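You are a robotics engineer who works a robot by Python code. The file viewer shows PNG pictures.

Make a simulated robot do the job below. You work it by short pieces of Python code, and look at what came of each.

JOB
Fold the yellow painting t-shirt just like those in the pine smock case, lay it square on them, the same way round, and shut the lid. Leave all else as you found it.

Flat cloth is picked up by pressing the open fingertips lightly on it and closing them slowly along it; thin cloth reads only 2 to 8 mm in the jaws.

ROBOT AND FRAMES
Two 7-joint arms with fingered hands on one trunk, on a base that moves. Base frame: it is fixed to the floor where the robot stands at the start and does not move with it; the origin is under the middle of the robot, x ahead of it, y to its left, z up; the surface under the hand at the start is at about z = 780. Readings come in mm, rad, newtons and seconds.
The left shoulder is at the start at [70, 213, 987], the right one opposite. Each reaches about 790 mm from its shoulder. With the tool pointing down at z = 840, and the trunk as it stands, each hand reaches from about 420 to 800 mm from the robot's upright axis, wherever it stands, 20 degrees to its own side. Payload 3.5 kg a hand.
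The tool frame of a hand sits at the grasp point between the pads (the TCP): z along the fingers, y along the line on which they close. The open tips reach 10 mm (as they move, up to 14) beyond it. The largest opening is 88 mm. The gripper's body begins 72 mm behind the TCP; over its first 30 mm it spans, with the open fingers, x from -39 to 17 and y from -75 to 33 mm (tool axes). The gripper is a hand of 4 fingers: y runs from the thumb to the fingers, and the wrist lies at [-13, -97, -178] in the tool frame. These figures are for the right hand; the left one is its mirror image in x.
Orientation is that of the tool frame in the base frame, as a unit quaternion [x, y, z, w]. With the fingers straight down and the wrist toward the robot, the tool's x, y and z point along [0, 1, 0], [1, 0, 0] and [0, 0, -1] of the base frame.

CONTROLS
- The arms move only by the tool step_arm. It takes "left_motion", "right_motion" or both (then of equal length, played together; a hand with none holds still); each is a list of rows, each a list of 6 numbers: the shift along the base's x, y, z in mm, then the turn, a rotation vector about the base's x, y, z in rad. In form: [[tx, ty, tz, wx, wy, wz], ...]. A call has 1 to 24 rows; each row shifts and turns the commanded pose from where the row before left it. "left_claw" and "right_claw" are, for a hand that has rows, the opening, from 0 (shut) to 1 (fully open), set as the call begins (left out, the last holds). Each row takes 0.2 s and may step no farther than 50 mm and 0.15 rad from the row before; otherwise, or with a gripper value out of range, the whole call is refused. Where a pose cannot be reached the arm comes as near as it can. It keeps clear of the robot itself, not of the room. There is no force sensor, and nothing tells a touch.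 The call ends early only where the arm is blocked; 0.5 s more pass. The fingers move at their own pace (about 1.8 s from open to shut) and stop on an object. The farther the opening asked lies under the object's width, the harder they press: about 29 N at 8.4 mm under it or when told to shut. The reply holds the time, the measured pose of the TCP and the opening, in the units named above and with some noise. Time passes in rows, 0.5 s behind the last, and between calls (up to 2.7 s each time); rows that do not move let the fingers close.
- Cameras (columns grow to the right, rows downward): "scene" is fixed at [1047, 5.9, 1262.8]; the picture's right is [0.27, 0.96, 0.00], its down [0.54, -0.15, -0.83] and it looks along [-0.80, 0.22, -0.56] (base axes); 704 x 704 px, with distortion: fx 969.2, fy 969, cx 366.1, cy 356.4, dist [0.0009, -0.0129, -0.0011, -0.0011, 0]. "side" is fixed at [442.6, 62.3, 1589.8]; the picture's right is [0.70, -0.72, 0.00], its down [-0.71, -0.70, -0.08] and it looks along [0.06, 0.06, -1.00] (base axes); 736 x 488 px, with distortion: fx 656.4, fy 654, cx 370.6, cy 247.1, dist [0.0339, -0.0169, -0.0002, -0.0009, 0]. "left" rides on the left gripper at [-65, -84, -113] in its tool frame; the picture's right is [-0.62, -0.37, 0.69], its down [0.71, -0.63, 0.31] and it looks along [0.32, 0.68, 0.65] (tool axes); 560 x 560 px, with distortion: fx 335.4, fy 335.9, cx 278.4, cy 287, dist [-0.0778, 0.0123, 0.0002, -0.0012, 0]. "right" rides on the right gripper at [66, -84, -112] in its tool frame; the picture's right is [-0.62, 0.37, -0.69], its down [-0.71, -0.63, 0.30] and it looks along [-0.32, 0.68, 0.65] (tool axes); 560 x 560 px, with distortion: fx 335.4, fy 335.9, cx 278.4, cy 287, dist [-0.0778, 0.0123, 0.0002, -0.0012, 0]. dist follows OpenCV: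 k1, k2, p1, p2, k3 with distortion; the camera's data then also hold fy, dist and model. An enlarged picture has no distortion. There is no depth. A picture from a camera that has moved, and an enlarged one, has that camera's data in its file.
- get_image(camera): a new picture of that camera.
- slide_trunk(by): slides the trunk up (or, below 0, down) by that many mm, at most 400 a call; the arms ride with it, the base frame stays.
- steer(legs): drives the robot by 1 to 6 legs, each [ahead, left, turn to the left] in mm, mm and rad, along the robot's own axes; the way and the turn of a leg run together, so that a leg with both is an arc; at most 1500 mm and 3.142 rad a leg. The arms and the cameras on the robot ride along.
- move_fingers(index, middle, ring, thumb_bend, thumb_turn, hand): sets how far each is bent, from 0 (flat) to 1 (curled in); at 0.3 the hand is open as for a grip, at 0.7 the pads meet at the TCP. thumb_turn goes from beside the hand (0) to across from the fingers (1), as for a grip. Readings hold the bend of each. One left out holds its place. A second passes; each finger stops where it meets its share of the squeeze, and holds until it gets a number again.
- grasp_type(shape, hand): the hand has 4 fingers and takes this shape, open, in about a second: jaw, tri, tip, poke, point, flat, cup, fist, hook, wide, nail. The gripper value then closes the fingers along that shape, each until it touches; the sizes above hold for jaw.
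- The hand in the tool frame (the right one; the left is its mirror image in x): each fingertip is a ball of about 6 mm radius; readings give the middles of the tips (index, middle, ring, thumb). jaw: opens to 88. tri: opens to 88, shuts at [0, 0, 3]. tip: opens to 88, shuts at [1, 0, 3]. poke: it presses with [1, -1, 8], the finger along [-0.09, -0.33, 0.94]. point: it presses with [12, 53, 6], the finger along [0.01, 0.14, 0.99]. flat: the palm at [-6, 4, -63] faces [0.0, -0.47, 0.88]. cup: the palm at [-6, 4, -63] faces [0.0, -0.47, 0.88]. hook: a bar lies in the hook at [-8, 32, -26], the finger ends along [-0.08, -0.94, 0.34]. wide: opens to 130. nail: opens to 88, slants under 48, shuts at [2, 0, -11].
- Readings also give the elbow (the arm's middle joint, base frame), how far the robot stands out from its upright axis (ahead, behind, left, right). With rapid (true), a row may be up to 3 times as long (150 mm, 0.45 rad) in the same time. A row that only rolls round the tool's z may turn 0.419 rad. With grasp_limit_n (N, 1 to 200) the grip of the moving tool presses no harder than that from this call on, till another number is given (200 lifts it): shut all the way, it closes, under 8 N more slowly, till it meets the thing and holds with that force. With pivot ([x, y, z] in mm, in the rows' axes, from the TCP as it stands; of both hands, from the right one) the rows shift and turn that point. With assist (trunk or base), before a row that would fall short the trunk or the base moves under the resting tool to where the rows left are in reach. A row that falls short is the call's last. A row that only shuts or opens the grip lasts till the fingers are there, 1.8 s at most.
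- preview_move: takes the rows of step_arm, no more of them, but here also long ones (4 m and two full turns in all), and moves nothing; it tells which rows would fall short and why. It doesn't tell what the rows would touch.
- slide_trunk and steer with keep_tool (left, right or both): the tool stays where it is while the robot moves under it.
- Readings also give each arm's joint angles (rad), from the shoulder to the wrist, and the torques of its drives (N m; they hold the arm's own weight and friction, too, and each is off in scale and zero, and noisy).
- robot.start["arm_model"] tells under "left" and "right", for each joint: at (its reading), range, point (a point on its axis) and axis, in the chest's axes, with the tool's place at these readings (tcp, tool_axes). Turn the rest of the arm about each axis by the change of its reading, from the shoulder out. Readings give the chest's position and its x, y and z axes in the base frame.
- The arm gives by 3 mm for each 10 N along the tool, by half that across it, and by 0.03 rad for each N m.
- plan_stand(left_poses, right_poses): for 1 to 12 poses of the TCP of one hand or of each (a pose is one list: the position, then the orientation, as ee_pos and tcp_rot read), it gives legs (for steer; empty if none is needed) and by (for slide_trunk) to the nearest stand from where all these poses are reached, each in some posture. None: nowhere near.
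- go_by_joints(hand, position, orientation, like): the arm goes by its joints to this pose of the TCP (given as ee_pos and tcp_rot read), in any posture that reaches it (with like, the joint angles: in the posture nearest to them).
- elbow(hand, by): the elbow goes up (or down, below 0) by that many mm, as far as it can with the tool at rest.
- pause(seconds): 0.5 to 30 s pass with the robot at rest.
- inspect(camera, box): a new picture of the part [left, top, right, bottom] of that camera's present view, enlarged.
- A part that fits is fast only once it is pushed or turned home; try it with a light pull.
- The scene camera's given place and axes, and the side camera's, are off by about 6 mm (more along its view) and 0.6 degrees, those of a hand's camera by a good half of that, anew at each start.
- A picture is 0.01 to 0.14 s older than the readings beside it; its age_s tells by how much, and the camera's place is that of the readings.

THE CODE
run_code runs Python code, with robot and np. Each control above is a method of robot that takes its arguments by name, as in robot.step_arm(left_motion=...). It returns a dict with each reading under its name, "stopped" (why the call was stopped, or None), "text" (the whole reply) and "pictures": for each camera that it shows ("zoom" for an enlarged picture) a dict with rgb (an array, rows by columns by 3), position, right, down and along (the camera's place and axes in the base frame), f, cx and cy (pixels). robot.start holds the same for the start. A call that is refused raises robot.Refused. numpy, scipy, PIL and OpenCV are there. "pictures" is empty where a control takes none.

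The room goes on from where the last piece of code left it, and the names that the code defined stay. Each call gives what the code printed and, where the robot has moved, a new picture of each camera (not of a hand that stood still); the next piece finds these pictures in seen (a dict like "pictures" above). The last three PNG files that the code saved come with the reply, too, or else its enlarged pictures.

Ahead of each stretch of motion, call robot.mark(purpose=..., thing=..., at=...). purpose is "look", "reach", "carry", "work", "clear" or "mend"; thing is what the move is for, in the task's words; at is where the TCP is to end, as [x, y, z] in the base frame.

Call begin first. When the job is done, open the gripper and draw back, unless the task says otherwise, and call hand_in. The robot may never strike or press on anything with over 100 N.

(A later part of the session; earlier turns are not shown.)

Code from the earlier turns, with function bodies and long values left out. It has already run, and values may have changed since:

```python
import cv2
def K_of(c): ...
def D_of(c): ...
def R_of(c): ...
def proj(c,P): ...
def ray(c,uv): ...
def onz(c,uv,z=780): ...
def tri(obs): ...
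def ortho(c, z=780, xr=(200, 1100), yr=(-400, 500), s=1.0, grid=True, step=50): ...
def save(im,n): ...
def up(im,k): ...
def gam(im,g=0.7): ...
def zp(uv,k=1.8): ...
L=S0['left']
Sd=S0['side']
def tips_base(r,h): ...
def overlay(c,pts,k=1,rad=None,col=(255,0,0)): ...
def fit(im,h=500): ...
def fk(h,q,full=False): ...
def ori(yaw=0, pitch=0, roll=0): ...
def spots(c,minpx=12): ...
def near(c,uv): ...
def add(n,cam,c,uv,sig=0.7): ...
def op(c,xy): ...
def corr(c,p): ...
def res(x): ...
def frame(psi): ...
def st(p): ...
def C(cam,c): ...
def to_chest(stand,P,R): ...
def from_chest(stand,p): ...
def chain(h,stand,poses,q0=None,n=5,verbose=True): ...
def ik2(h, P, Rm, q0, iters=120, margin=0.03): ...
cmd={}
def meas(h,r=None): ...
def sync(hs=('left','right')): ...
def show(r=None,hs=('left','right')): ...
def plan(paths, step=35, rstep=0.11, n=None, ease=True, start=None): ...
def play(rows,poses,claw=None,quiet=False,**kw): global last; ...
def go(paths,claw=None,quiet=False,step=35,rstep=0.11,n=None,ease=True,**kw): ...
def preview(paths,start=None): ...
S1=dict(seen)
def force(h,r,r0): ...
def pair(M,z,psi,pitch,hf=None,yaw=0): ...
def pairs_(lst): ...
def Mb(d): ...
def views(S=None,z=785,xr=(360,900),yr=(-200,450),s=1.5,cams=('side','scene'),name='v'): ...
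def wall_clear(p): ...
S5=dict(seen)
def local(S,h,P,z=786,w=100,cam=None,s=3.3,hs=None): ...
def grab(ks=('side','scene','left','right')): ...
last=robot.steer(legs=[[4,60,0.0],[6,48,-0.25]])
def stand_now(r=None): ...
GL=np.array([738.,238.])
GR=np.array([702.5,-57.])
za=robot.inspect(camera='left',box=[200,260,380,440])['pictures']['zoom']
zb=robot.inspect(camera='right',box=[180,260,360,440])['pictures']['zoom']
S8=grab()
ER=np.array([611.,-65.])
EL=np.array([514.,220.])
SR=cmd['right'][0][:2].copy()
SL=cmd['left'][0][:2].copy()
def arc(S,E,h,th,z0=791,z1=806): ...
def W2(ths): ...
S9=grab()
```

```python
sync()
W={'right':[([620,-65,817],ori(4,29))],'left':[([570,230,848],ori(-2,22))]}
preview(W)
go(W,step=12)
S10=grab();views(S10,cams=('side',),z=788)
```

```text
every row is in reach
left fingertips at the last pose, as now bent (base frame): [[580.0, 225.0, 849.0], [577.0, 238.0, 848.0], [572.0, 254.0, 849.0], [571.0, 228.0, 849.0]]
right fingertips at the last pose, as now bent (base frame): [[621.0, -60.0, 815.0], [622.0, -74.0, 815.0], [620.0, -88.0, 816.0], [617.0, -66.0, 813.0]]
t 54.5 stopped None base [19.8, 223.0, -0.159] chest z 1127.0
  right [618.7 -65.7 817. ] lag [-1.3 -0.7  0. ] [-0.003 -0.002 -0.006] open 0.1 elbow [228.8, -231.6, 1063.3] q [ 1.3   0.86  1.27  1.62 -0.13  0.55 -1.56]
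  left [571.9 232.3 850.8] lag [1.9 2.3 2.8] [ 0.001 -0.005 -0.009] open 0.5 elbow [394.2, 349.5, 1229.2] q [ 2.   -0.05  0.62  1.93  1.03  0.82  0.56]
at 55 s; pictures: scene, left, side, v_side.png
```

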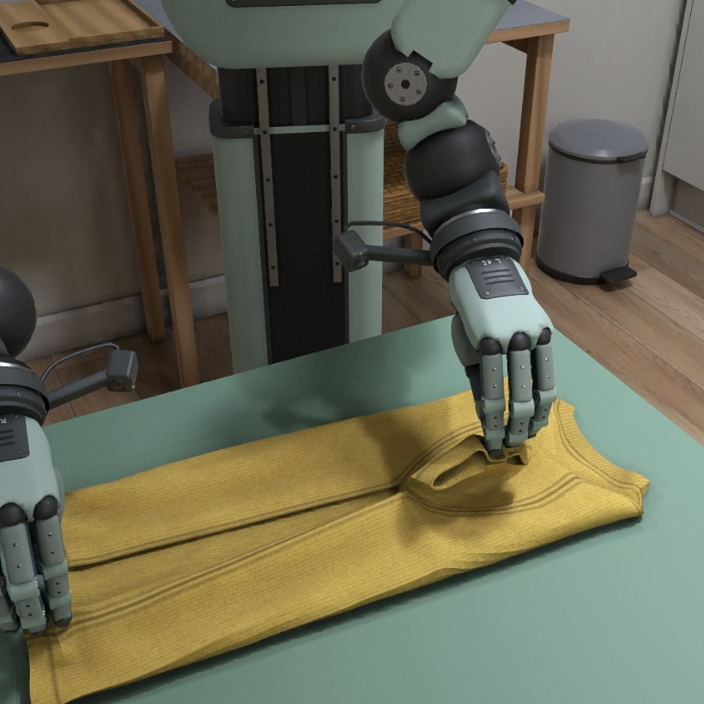

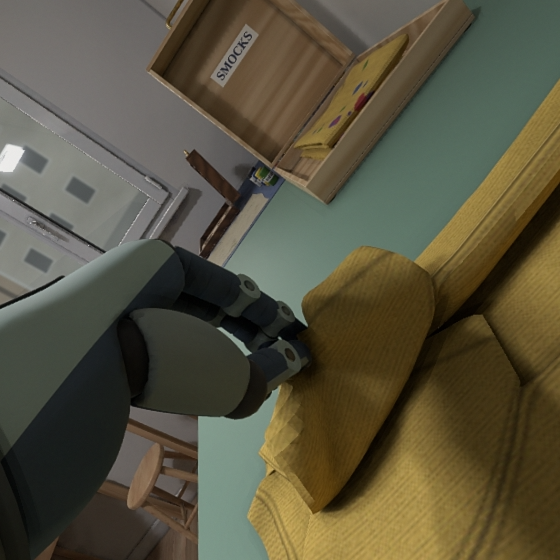

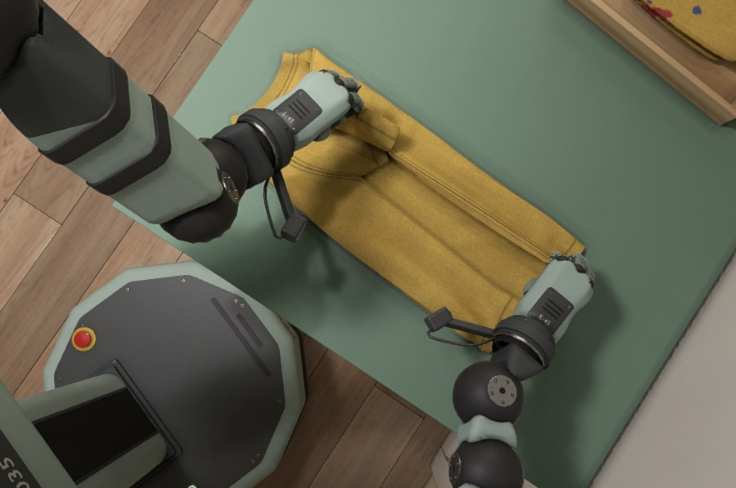

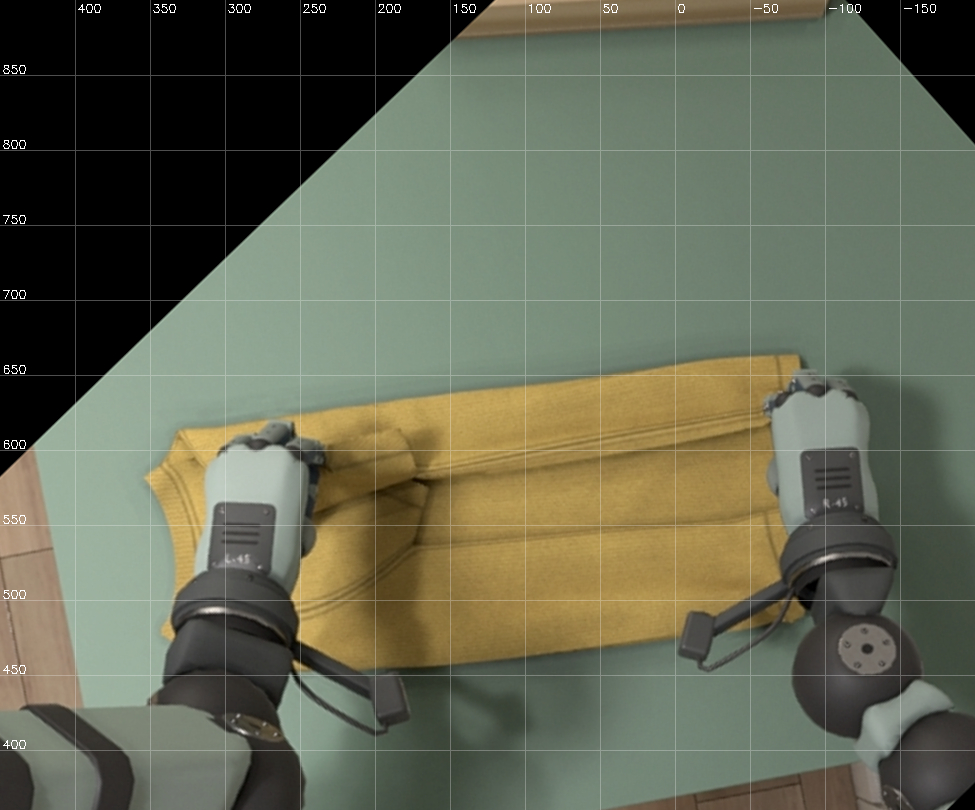

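```python
sync()
W={'right':[([617,-65,811],ori(4,31)),([612,-65,803],ori(4,34))],'left':[([549,229,836],ori(-4,26)),([529,227,808],ori(-6,30))]}
preview(W)
go(W,step=12)
print(wall_clear(last['right_elbow']))
robot.mark(purpose='clear',thing='yellow t-shirt',at=[600.,-50.,880.])
go({'right':[([611,-65,805],ori(4,34))],'left':[([528,227,810],ori(-6,30))]},n=2,claw=0.3)
for h in('left','right'):print(h,tips_base(last,h).round(1).tolist())
```

```text
every row is in reach
left fingertips at the last pose, as now bent (base frame): [[537.0, 219.0, 807.0], [534.0, 233.0, 806.0], [530.0, 249.0, 806.0], [528.0, 223.0, 806.0]]
right fingertips at the last pose, as now bent (base frame): [[614.0, -60.0, 802.0], [616.0, -73.0, 801.0], [614.0, -88.0, 802.0], [611.0, -65.0, 799.0]]
t 56.7 stopped None base [19.8, 223.0, -0.159] chest z 1128.0
  right [611.  -65.  803.5] lag [-1.   0.   0.5] [-0.001  0.006  0.007] open 0.1 elbow [223.9, -224.6, 1045.3] q [ 1.23  0.85  1.22  1.6  -0.35  0.53 -1.66]
  left [526.3 225.9 805.2] lag [-2.7 -1.1 -2.8] [0.    0.002 0.007] open 0.4 elbow [374.7, 272.2, 1152.9] q [ 1.75 -0.34  0.48  1.92  1.47  0.99  1.22]
92.11360344294212
t 57.6 stopped None base [19.8, 223.0, -0.159] chest z 1127.9
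  right [612.  -65.1 804.3] lag [ 1.  -0.1 -0.7] [0.002 0.006 0.006] open 25.7 elbow [218.7, -227.4, 1047.3] q [ 1.23  0.86  1.22  1.61 -0.35  0.53 -1.66]
  left [526.9 224.4 807.7] lag [-1.1 -2.6 -2.3] [0.    0.002 0.007] open 24.4 elbow [376.3, 269.7, 1153.7] q [ 1.76 -0.34  0.48  1.93  1.48  0.98  1.22]
left [[544.5, 218.1, 814.7], [547.3, 230.6, 814.6], [544.3, 246.4, 816.6], [509.5, 226.2, 794.9]]
right [[629.6, -58.2, 813.4], [631.0, -73.8, 812.4], [628.7, -86.7, 815.1], [594.7, -66.0, 791.0]]
at 58 s; pictures: scene, right, left, side
```

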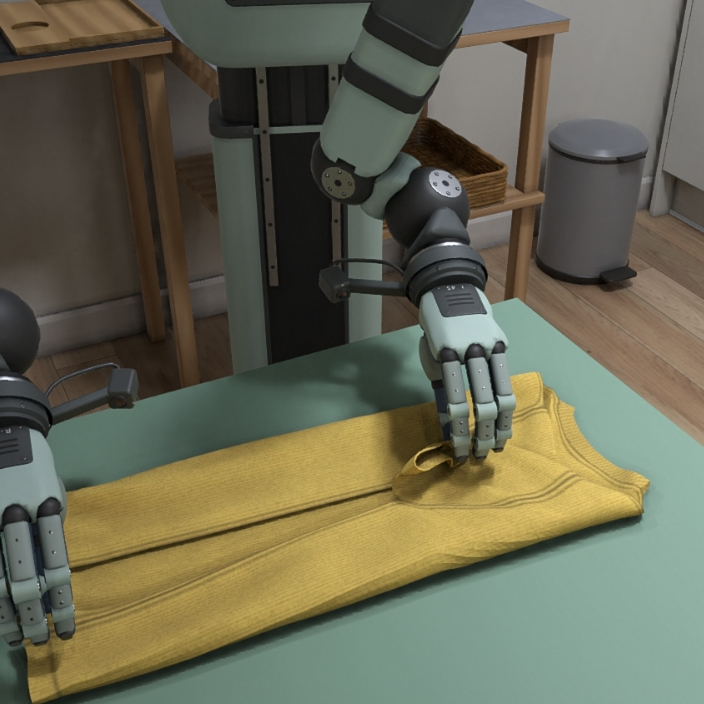

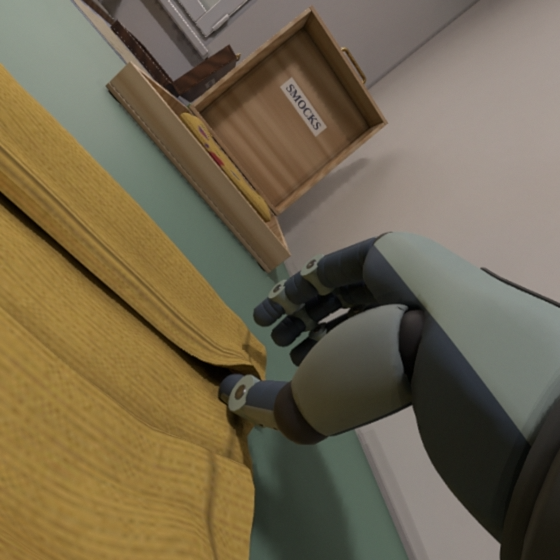

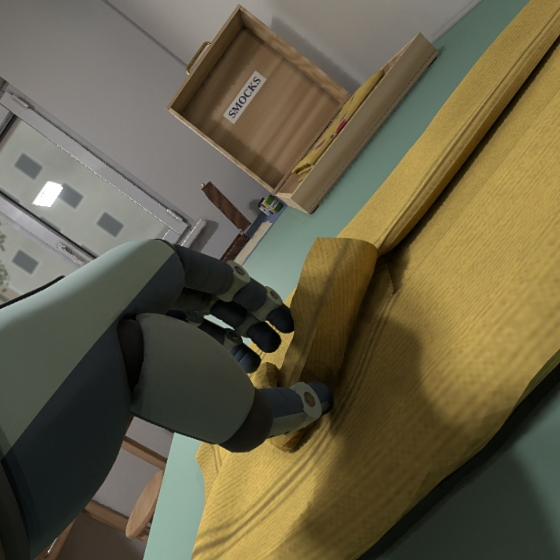

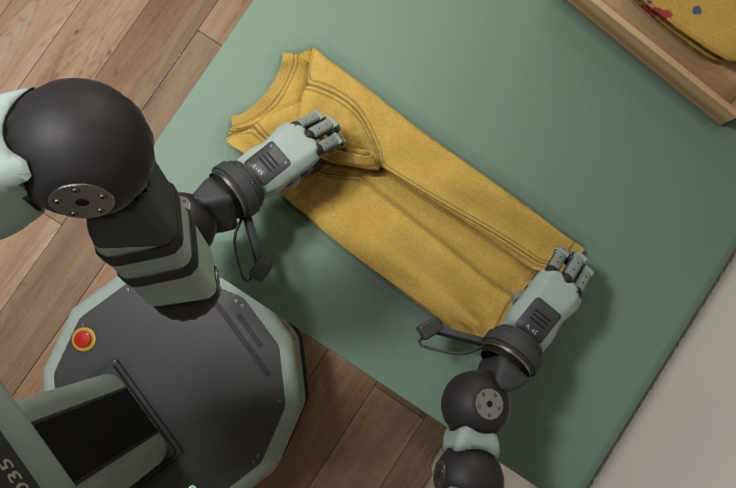

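```python
W={'right':[([603,-63,814],ori(4,24)),([592,-58,830],ori(4,16)),([585,-30,900],ori(0,5))],'left':[([508,224,809],ori(-12,14)),([482,222,812],ori(-20,6)),([500,250,900],ori(-25,0))]}
rows,poses=plan(W,step=16,rstep=0.09)
t=robot.preview_move(left_motion=rows['left'],right_motion=rows['right'])['text'];print(len(rows['left']),t)
if t.startswith('every'):
    play(rows,poses);print(wall_clear(last['right_elbow']))
    S11=grab();views(S11,cams=('side','scene'),z=788)
```

```text
14 every row is in reach
left fingertips at the last pose, as now bent (base frame): [[514.0, 237.0, 895.0], [521.0, 249.0, 895.0], [527.0, 262.0, 898.0], [481.0, 258.0, 896.0]]
right fingertips at the last pose, as now bent (base frame): [[604.0, -25.0, 899.0], [604.0, -39.0, 899.0], [604.0, -53.0, 902.0], [565.0, -30.0, 897.0]]
t 61.3 stopped None base [19.8, 223.0, -0.159] chest z 1128.5
  right [584.  -30.4 901.8] lag [-1.  -0.4  1.8] [ 0.007 -0.002  0.002] open 27.4 elbow [261.3, -206.1, 1142.7] q [ 1.64  0.73  1.48  1.68  0.96  0.46 -0.9 ]
  left [499.5 249.  897.1] lag [-0.5 -1.  -2.9] [-0.002 -0.001  0.01 ] open 27.5 elbow [342.4, 431.3, 1328.5] q [ 2.41  0.18  0.47  2.19  0.35  0.36 -0.15]
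103.20767006000438
at 61 s; pictures: scene, right, left, side, v_side.png, v_scene.png
```

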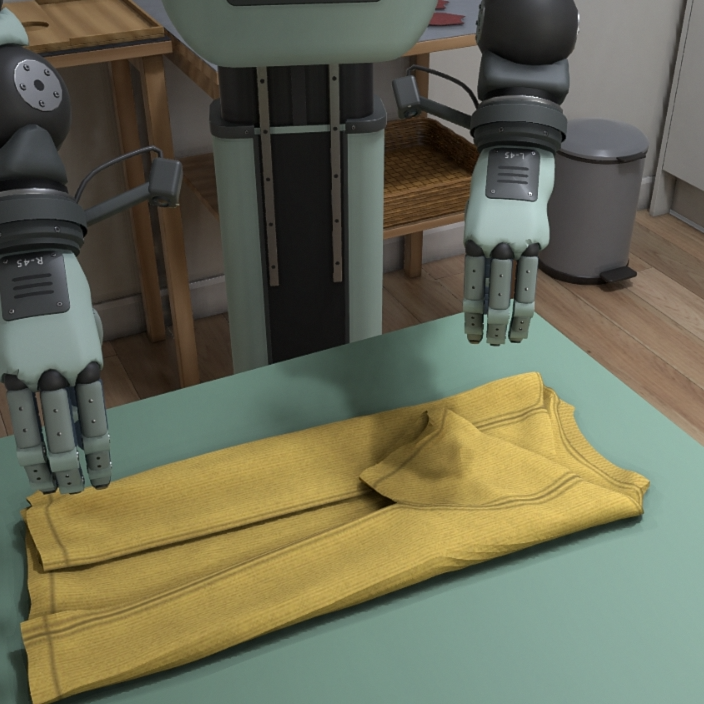

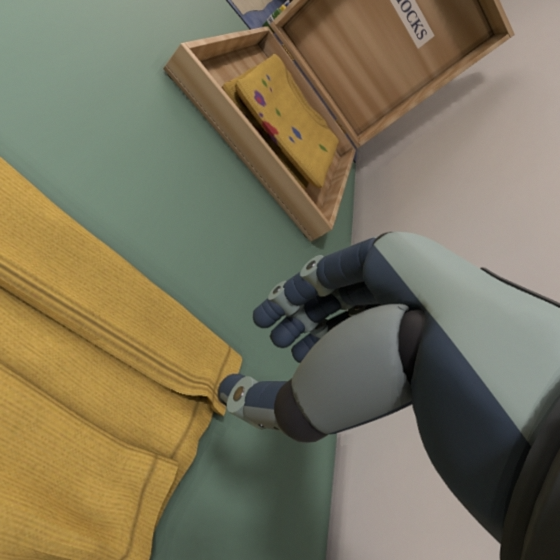

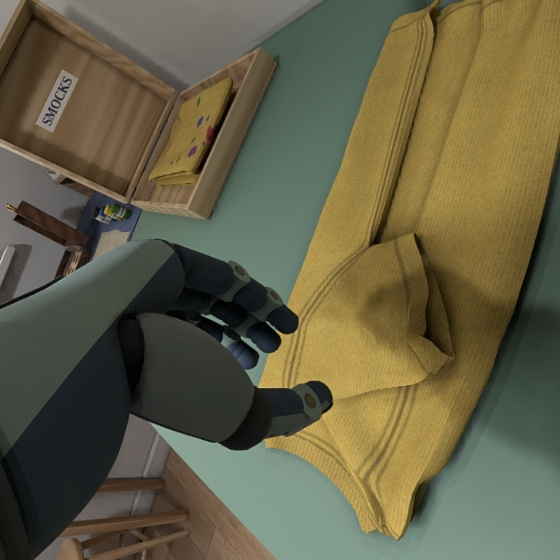

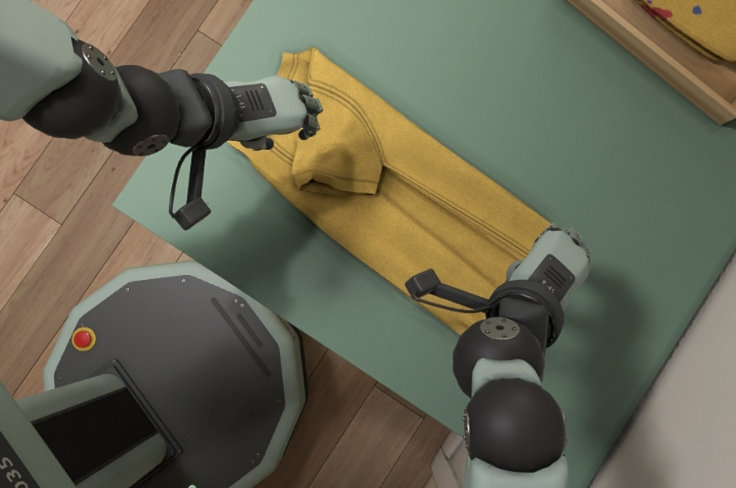

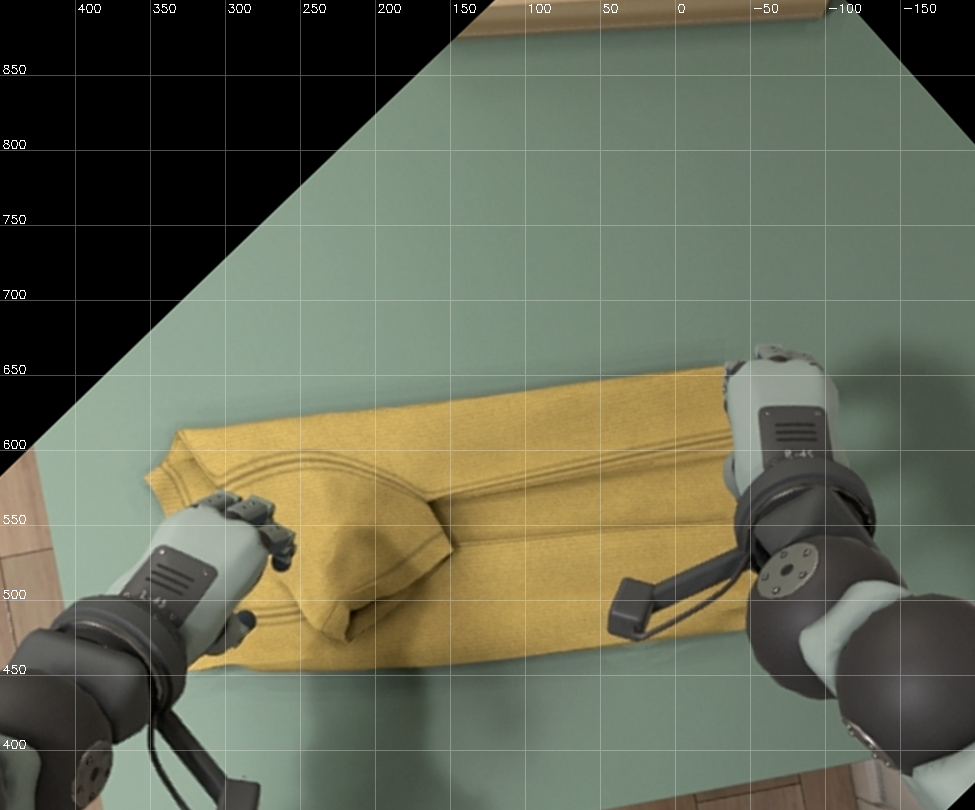

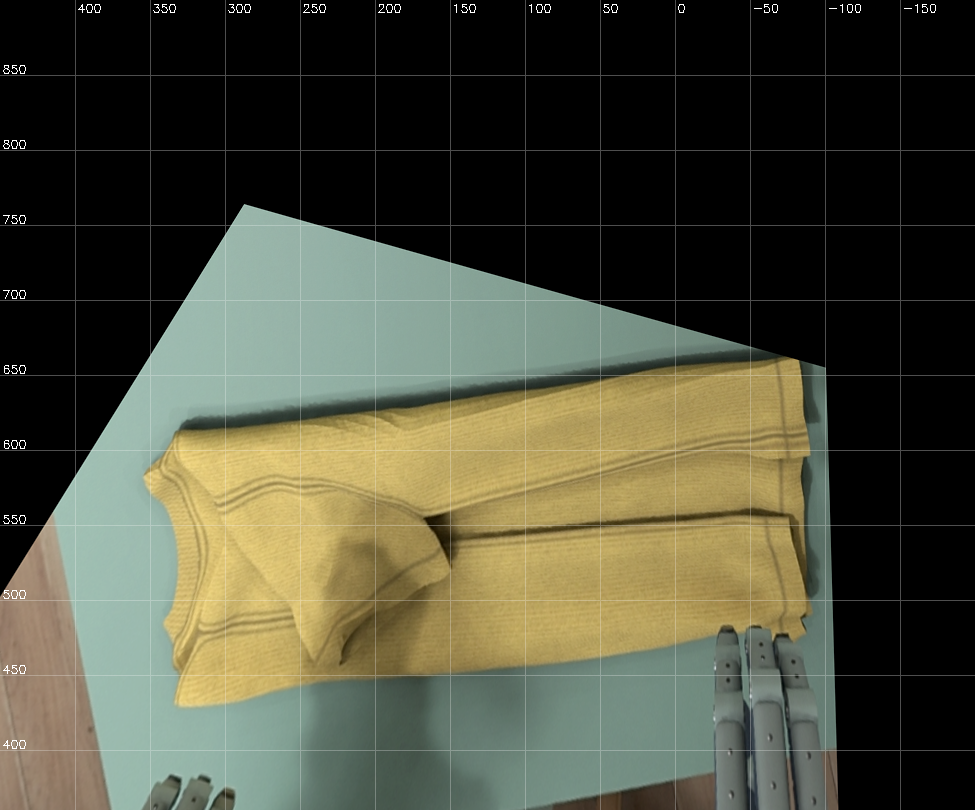

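```python
def crop(c,box,k=4):
    im=gam(c['rgb'])[box[1]:box[3],box[0]:box[2]];im=up(im,k).copy()
    for x in range(int(np.ceil(box[0]/20)*20),box[2],20):
        cv2.line(im,(int((x-box[0]+.5)*k),0),(int((x-box[0]+.5)*k),8),(255,0,0),1);cv2.putText(im,str(x),(int((x-box[0])*k)-10,20),0,0.4,(255,0,0),1)
    for y in range(int(np.ceil(box[1]/20)*20),box[3],20):
        cv2.line(im,(0,int((y-box[1]+.5)*k)),(8,int((y-box[1]+.5)*k)),(255,0,0),1);cv2.putText(im,str(y),(10,int((y-box[1]+.5)*k)+4),0,0.4,(255,0,0),1)
    return im
save(np.hstack([crop(S9['left'],(150,0,460,220),3),crop(S5['right'],(230,20,470,240),3)]),'a.png')
save(np.hstack([crop(S11['left'],(0,0,290,240),3),crop(S1['right'],(270,0,540,240),3)]),'b.png')
```

```text
at 61 s; pictures: a.png, b.png
```

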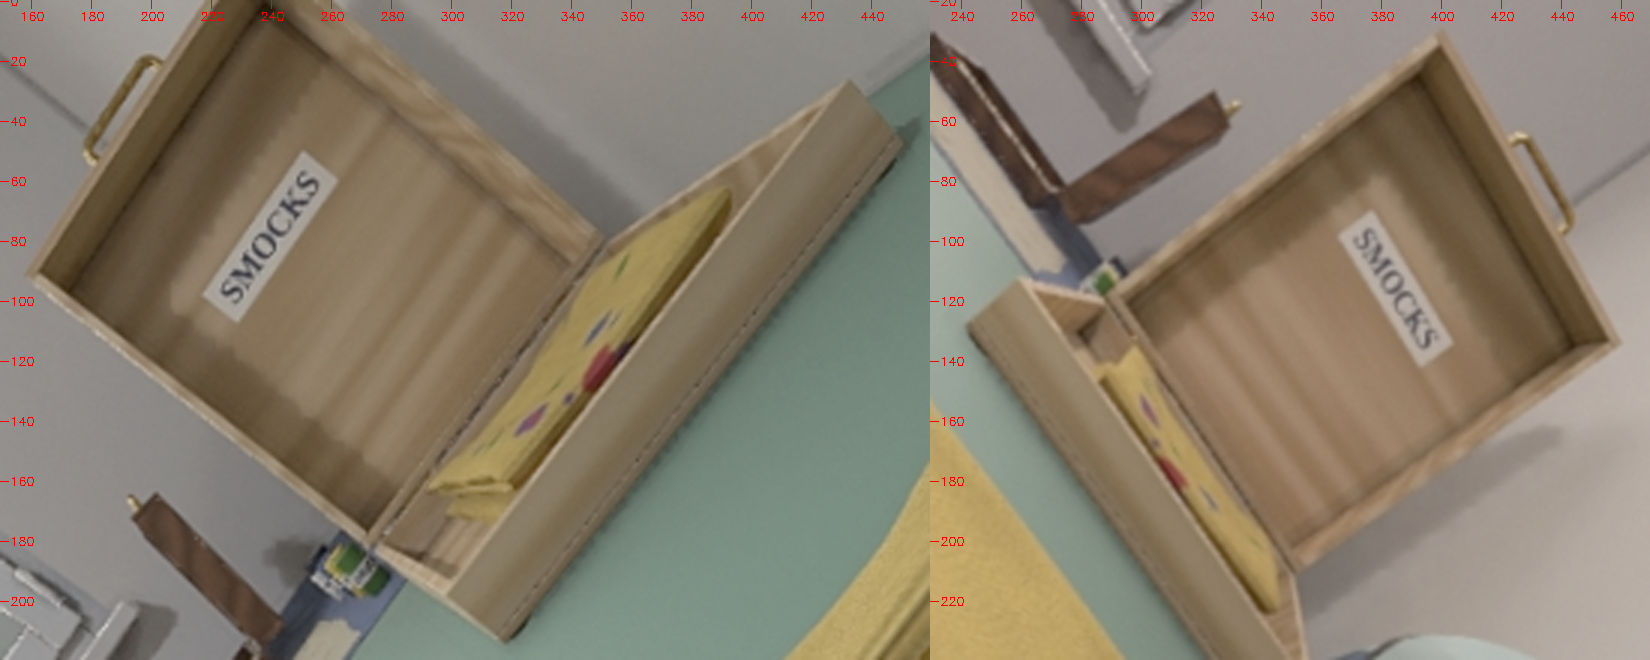

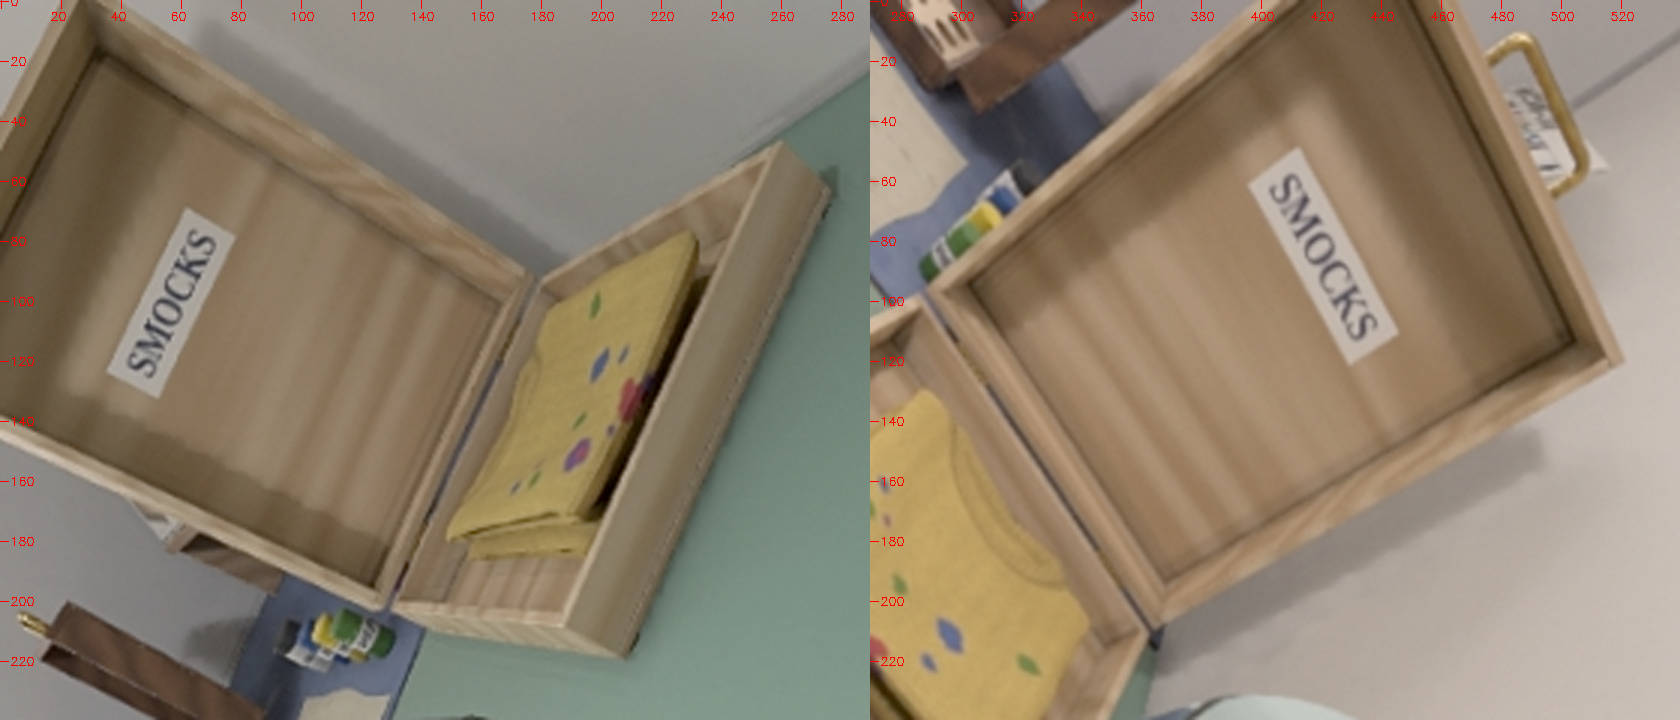

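```python
def cp(px,box,k=3,off=0): return (box[0]+(px[0]-off+.5)/k-.5,box[1]+(px[1]+.5)/k-.5)
A=lambda p:(C('left',S9['left']),cp(p,(150,0)));B=lambda p:(C('right',S5['right']),cp(p,(230,20),off=930))
Cc=lambda p:(C('left',S11['left']),cp(p,(0,0)));D=lambda p:(C('right',S1['right']),cp(p,(270,0),off=870))
LID={}
for n,o in {'topL':[A((26,274)),B((1441,31))],'topR':[B((1621,343)),D((1624,364))],'handleL':[A((88,157)),B((1521,137)),D((1524,40))],'handleR':[A((150,61)),B((1570,219)),D((1583,170))],
 'lab_tl':[A((203,294)),B((1374,210)),Cc((107,372)),D((1298,147))],'lab_tr':[A((303,151)),B((1453,344)),Cc((188,208)),D((1398,333))],'lab_bl':[A((236,322)),B((1338,233)),Cc((158,398)),D((1248,182))],
 'hingeL':[A((371,546)),B((1109,296)),Cc((381,610)),D((924,291))],'hingeR':[A((603,236)),B((1296,570)),Cc((534,274)),D((1156,623))],
 'rimNL':[A((446,595)),B((1028,279)),Cc((565,627))],'rimNR':[A((848,81)),Cc((779,141))],'rimFL':[Cc((392,606)),D((916,296))],
 'inner_tr':[B((1576,343)),Cc((103,53)),D((1574,341))],'inner_tl':[A((71,294)),B((1420,74))],
 'm_green':[A((622,268)),Cc((596,304)),D((1028,663))],'m_blueB':[A((598,327)),Cc((600,366)),D((950,635))]}.items():
    p,e=tri(o);LID[n]=p;print(n,p.round(1),e)
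print(np.linalg.norm(LID['topL']-LID['hingeL']),np.degrees(np.arctan2(*(LID['topL']-LID['hingeL'])[[0,2]])))
```

```text
topL [1214.8  194.  1130.3] [2.5, 2.5]
topR [1248.3  -76.3 1134.4] [0.5, 0.5]
handleL [1281.3  101.8 1156.2] [1.3, 1.3, 0.7]
handleR [1271.3   25.7 1154.1] [1.6, 1.9, 1.0]
lab_tl [1283.9  127.4 1035.5] [2.3, 1.4, 1.5, 0.9]
lab_tr [1291.9   -1.  1034.8] [2.7, 2.1, 0.7, 1.0]
lab_bl [1275.3  128.5 1002.7] [2.8, 2.2, 0.8, 0.9]
hingeL [1189.3  194.5  826. ] [2.9, 2.2, 4.1, 2.2]
hingeR [1204.5  -77.1  827.8] [3.4, 3.3, 1.1, 2.9]
rimNL [877.8 175.  820.6] [0.6, 2.2, 2.5]
rimNR [ 895.4 -101.2  820.5] [1.4, 1.4]
rimFL [1168.8  192.9  826.5] [0.1, 0.1]
inner_tr [1303.   -61.5 1116.7] [1.3, 2.3, 0.9]
inner_tl [1275.2  187.8 1114.8] [0.1, 0.1]
m_green [1020.7  -18.1  830.3] [1.5, 0.2, 1.4]
m_blueB [977.4  24.5 826.3] [2.7, 1.9, 0.9]
305.41315530039935 4.802192628260188
at 61 s; pictures: none, as the robot has not moved
```

```python
ims=[gam(ortho(C('left',S[k]),z=0,xr=(0,2000),yr=(200,2200),s=0.33,step=200)) for S,k in((S1,'left'),(S5,'left'),(S10,'left'),(S11,'left'))]
save(np.vstack([np.hstack(ims[:2]),np.hstack(ims[2:])]),'a.png')
print(onz(C('left',L),(174,203),780),onz(C('left',S1['left']),(210,149),780),onz(C('side',Sd),(113,206),780))
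```

```text
[1152.508  533.326  780.   ] [1165.416  533.175  780.   ] [298.113 370.133 780.   ]
at 61 s; pictures: a.png
```

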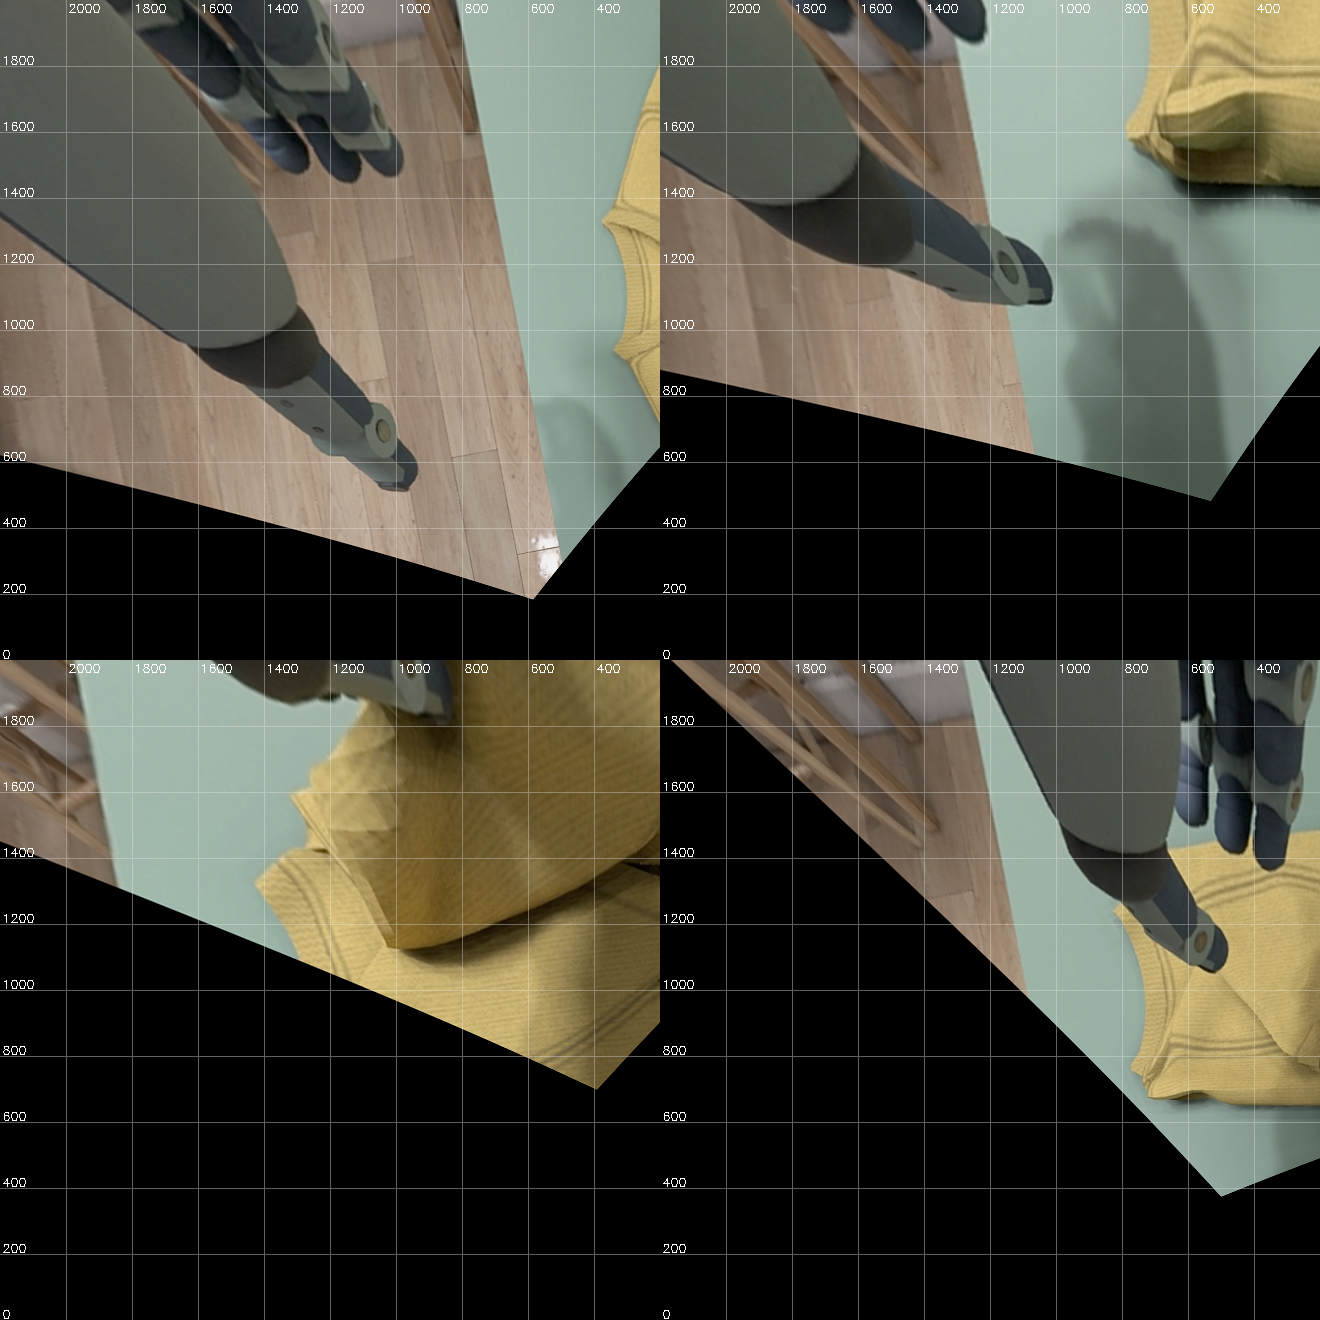

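```python
def leg_to(p0,p1):
    # constant-twist leg from pose p0 to p1 (x,y,heading rad)
    th=p1[2]-p0[2];c,s=np.cos(p0[2]),np.sin(p0[2]);d=np.array([[c,s],[-s,c]])@(np.array(p1[:2])-np.array(p0[:2]))
    if abs(th)<1e-6: return [float(d[0]),float(d[1]),0.0]
    V=np.array([[np.sin(th),-(1-np.cos(th))],[1-np.cos(th),np.sin(th)]])/th
    v=np.linalg.solve(V,d);return [float(v[0]),float(v[1]),float(th)]
def drive(poses,**kw):
    global last
    p=last['robot x, y, heading'];legs=[]
    for q in poses:
        q=(q[0],q[1],np.radians(q[2]));legs.append(leg_to(p,q));p=q
    print(np.round(legs,2).tolist())
    last=robot.steer(legs=legs,**kw);sync();show()
robot.mark(purpose='reach',thing="yellow t-shirt's hem, from the table's left side",at=[505.,-66.,792.])
drive([(-15,440,-9.1),(45,775,-12)])
S12=grab()
save(gam(ortho(C('right',S12['right']),z=0,xr=(100,1500),yr=(-200,1100),s=0.7,step=100),0.6),'a.png')
```

```text
[[-68.7, 208.76, 0.0], [-2.35, 340.36, -0.05]]
t 65.0 stopped None base [42.5, 776.4, -0.207] chest z 1128.1
  left [523.  779.6 896.6] lag [0. 0. 0.] [0. 0. 0.] open 27.5 elbow [375.3, 972.0, 1329.7] q [ 2.41  0.18  0.47  2.19  0.35  0.36 -0.16]
  right [594.7 497.8 899.6] lag [0. 0. 0.] [0. 0. 0.] open 27.4 elbow [268.8, 341.7, 1140.0] q [ 1.64  0.73  1.48  1.68  0.97  0.46 -0.9 ]
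at 65 s; pictures: scene, right, left, side, a.png
```

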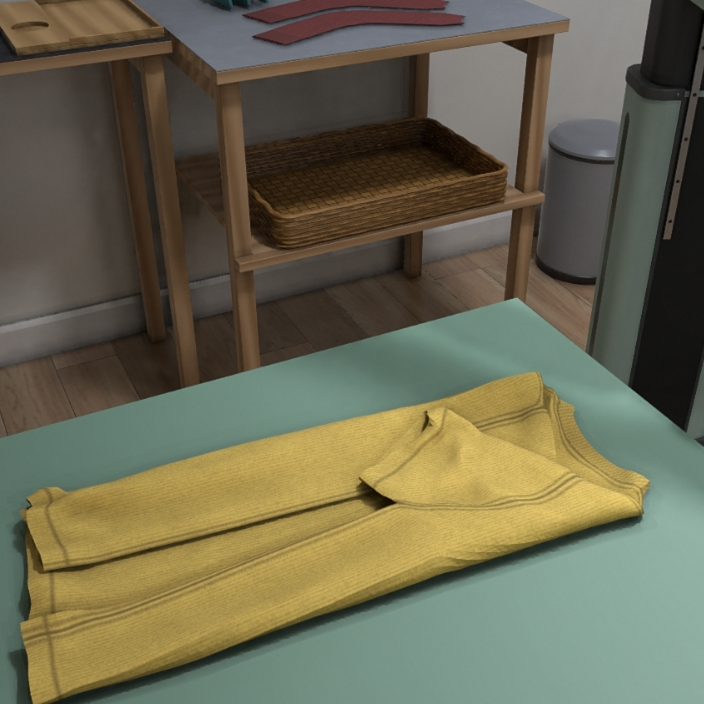

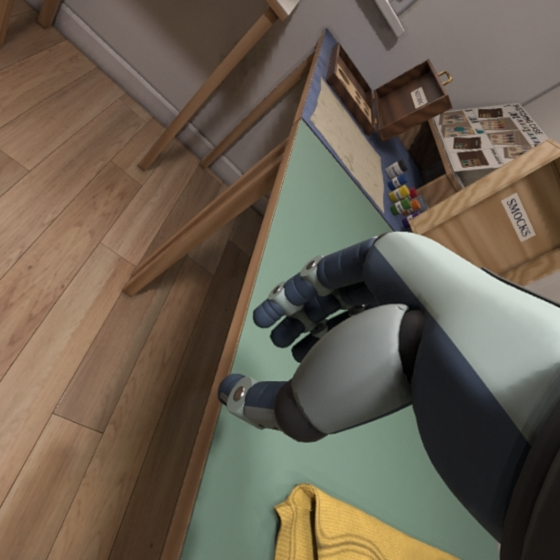

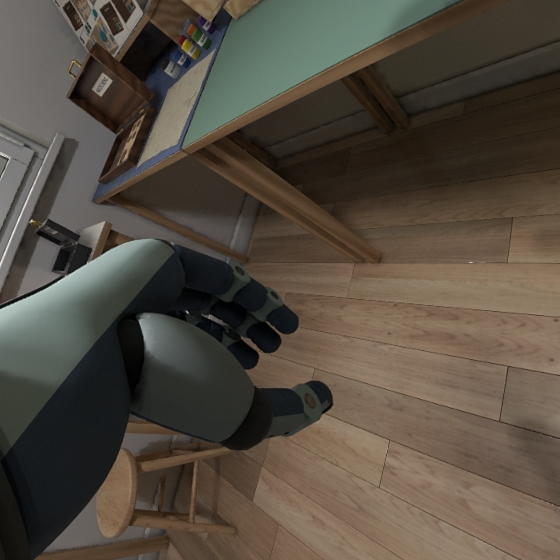

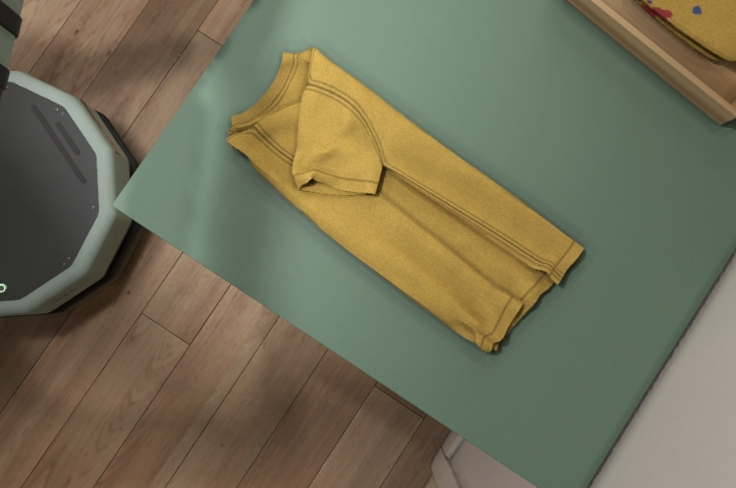

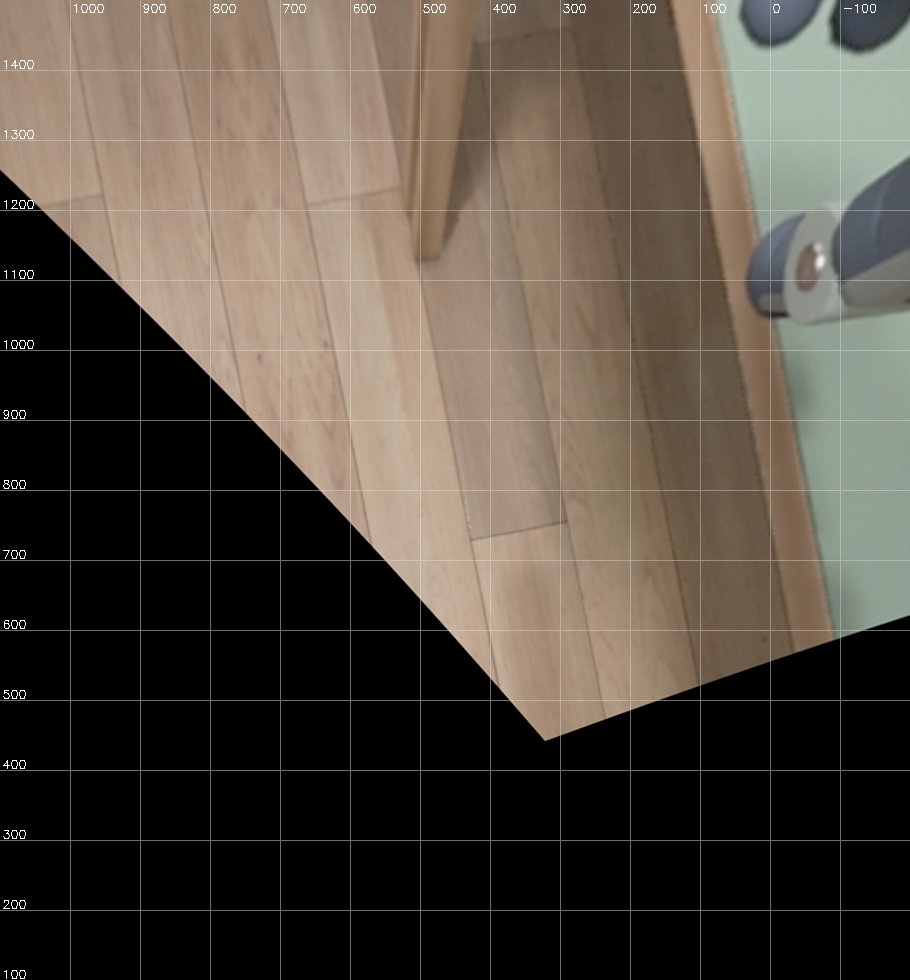

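```python
z12=robot.inspect(camera='side',box=[210,30,600,370])['pictures']['zoom']
save(gam(ortho(C('side',z12),z=790,xr=(420,700),yr=(-120,380),s=3,step=20),0.85),'g5.png')
za=robot.inspect(camera='scene',box=[0,470,234,704])['pictures']['zoom'];zb=robot.inspect(camera='side',box=[460,220,600,360])['pictures']['zoom']
save(np.hstack([fit(gam(za['rgb']),700),fit(gam(zb['rgb']),700)]),'g2.png')
```

```text
at 65 s; pictures: g5.png, g2.png
```

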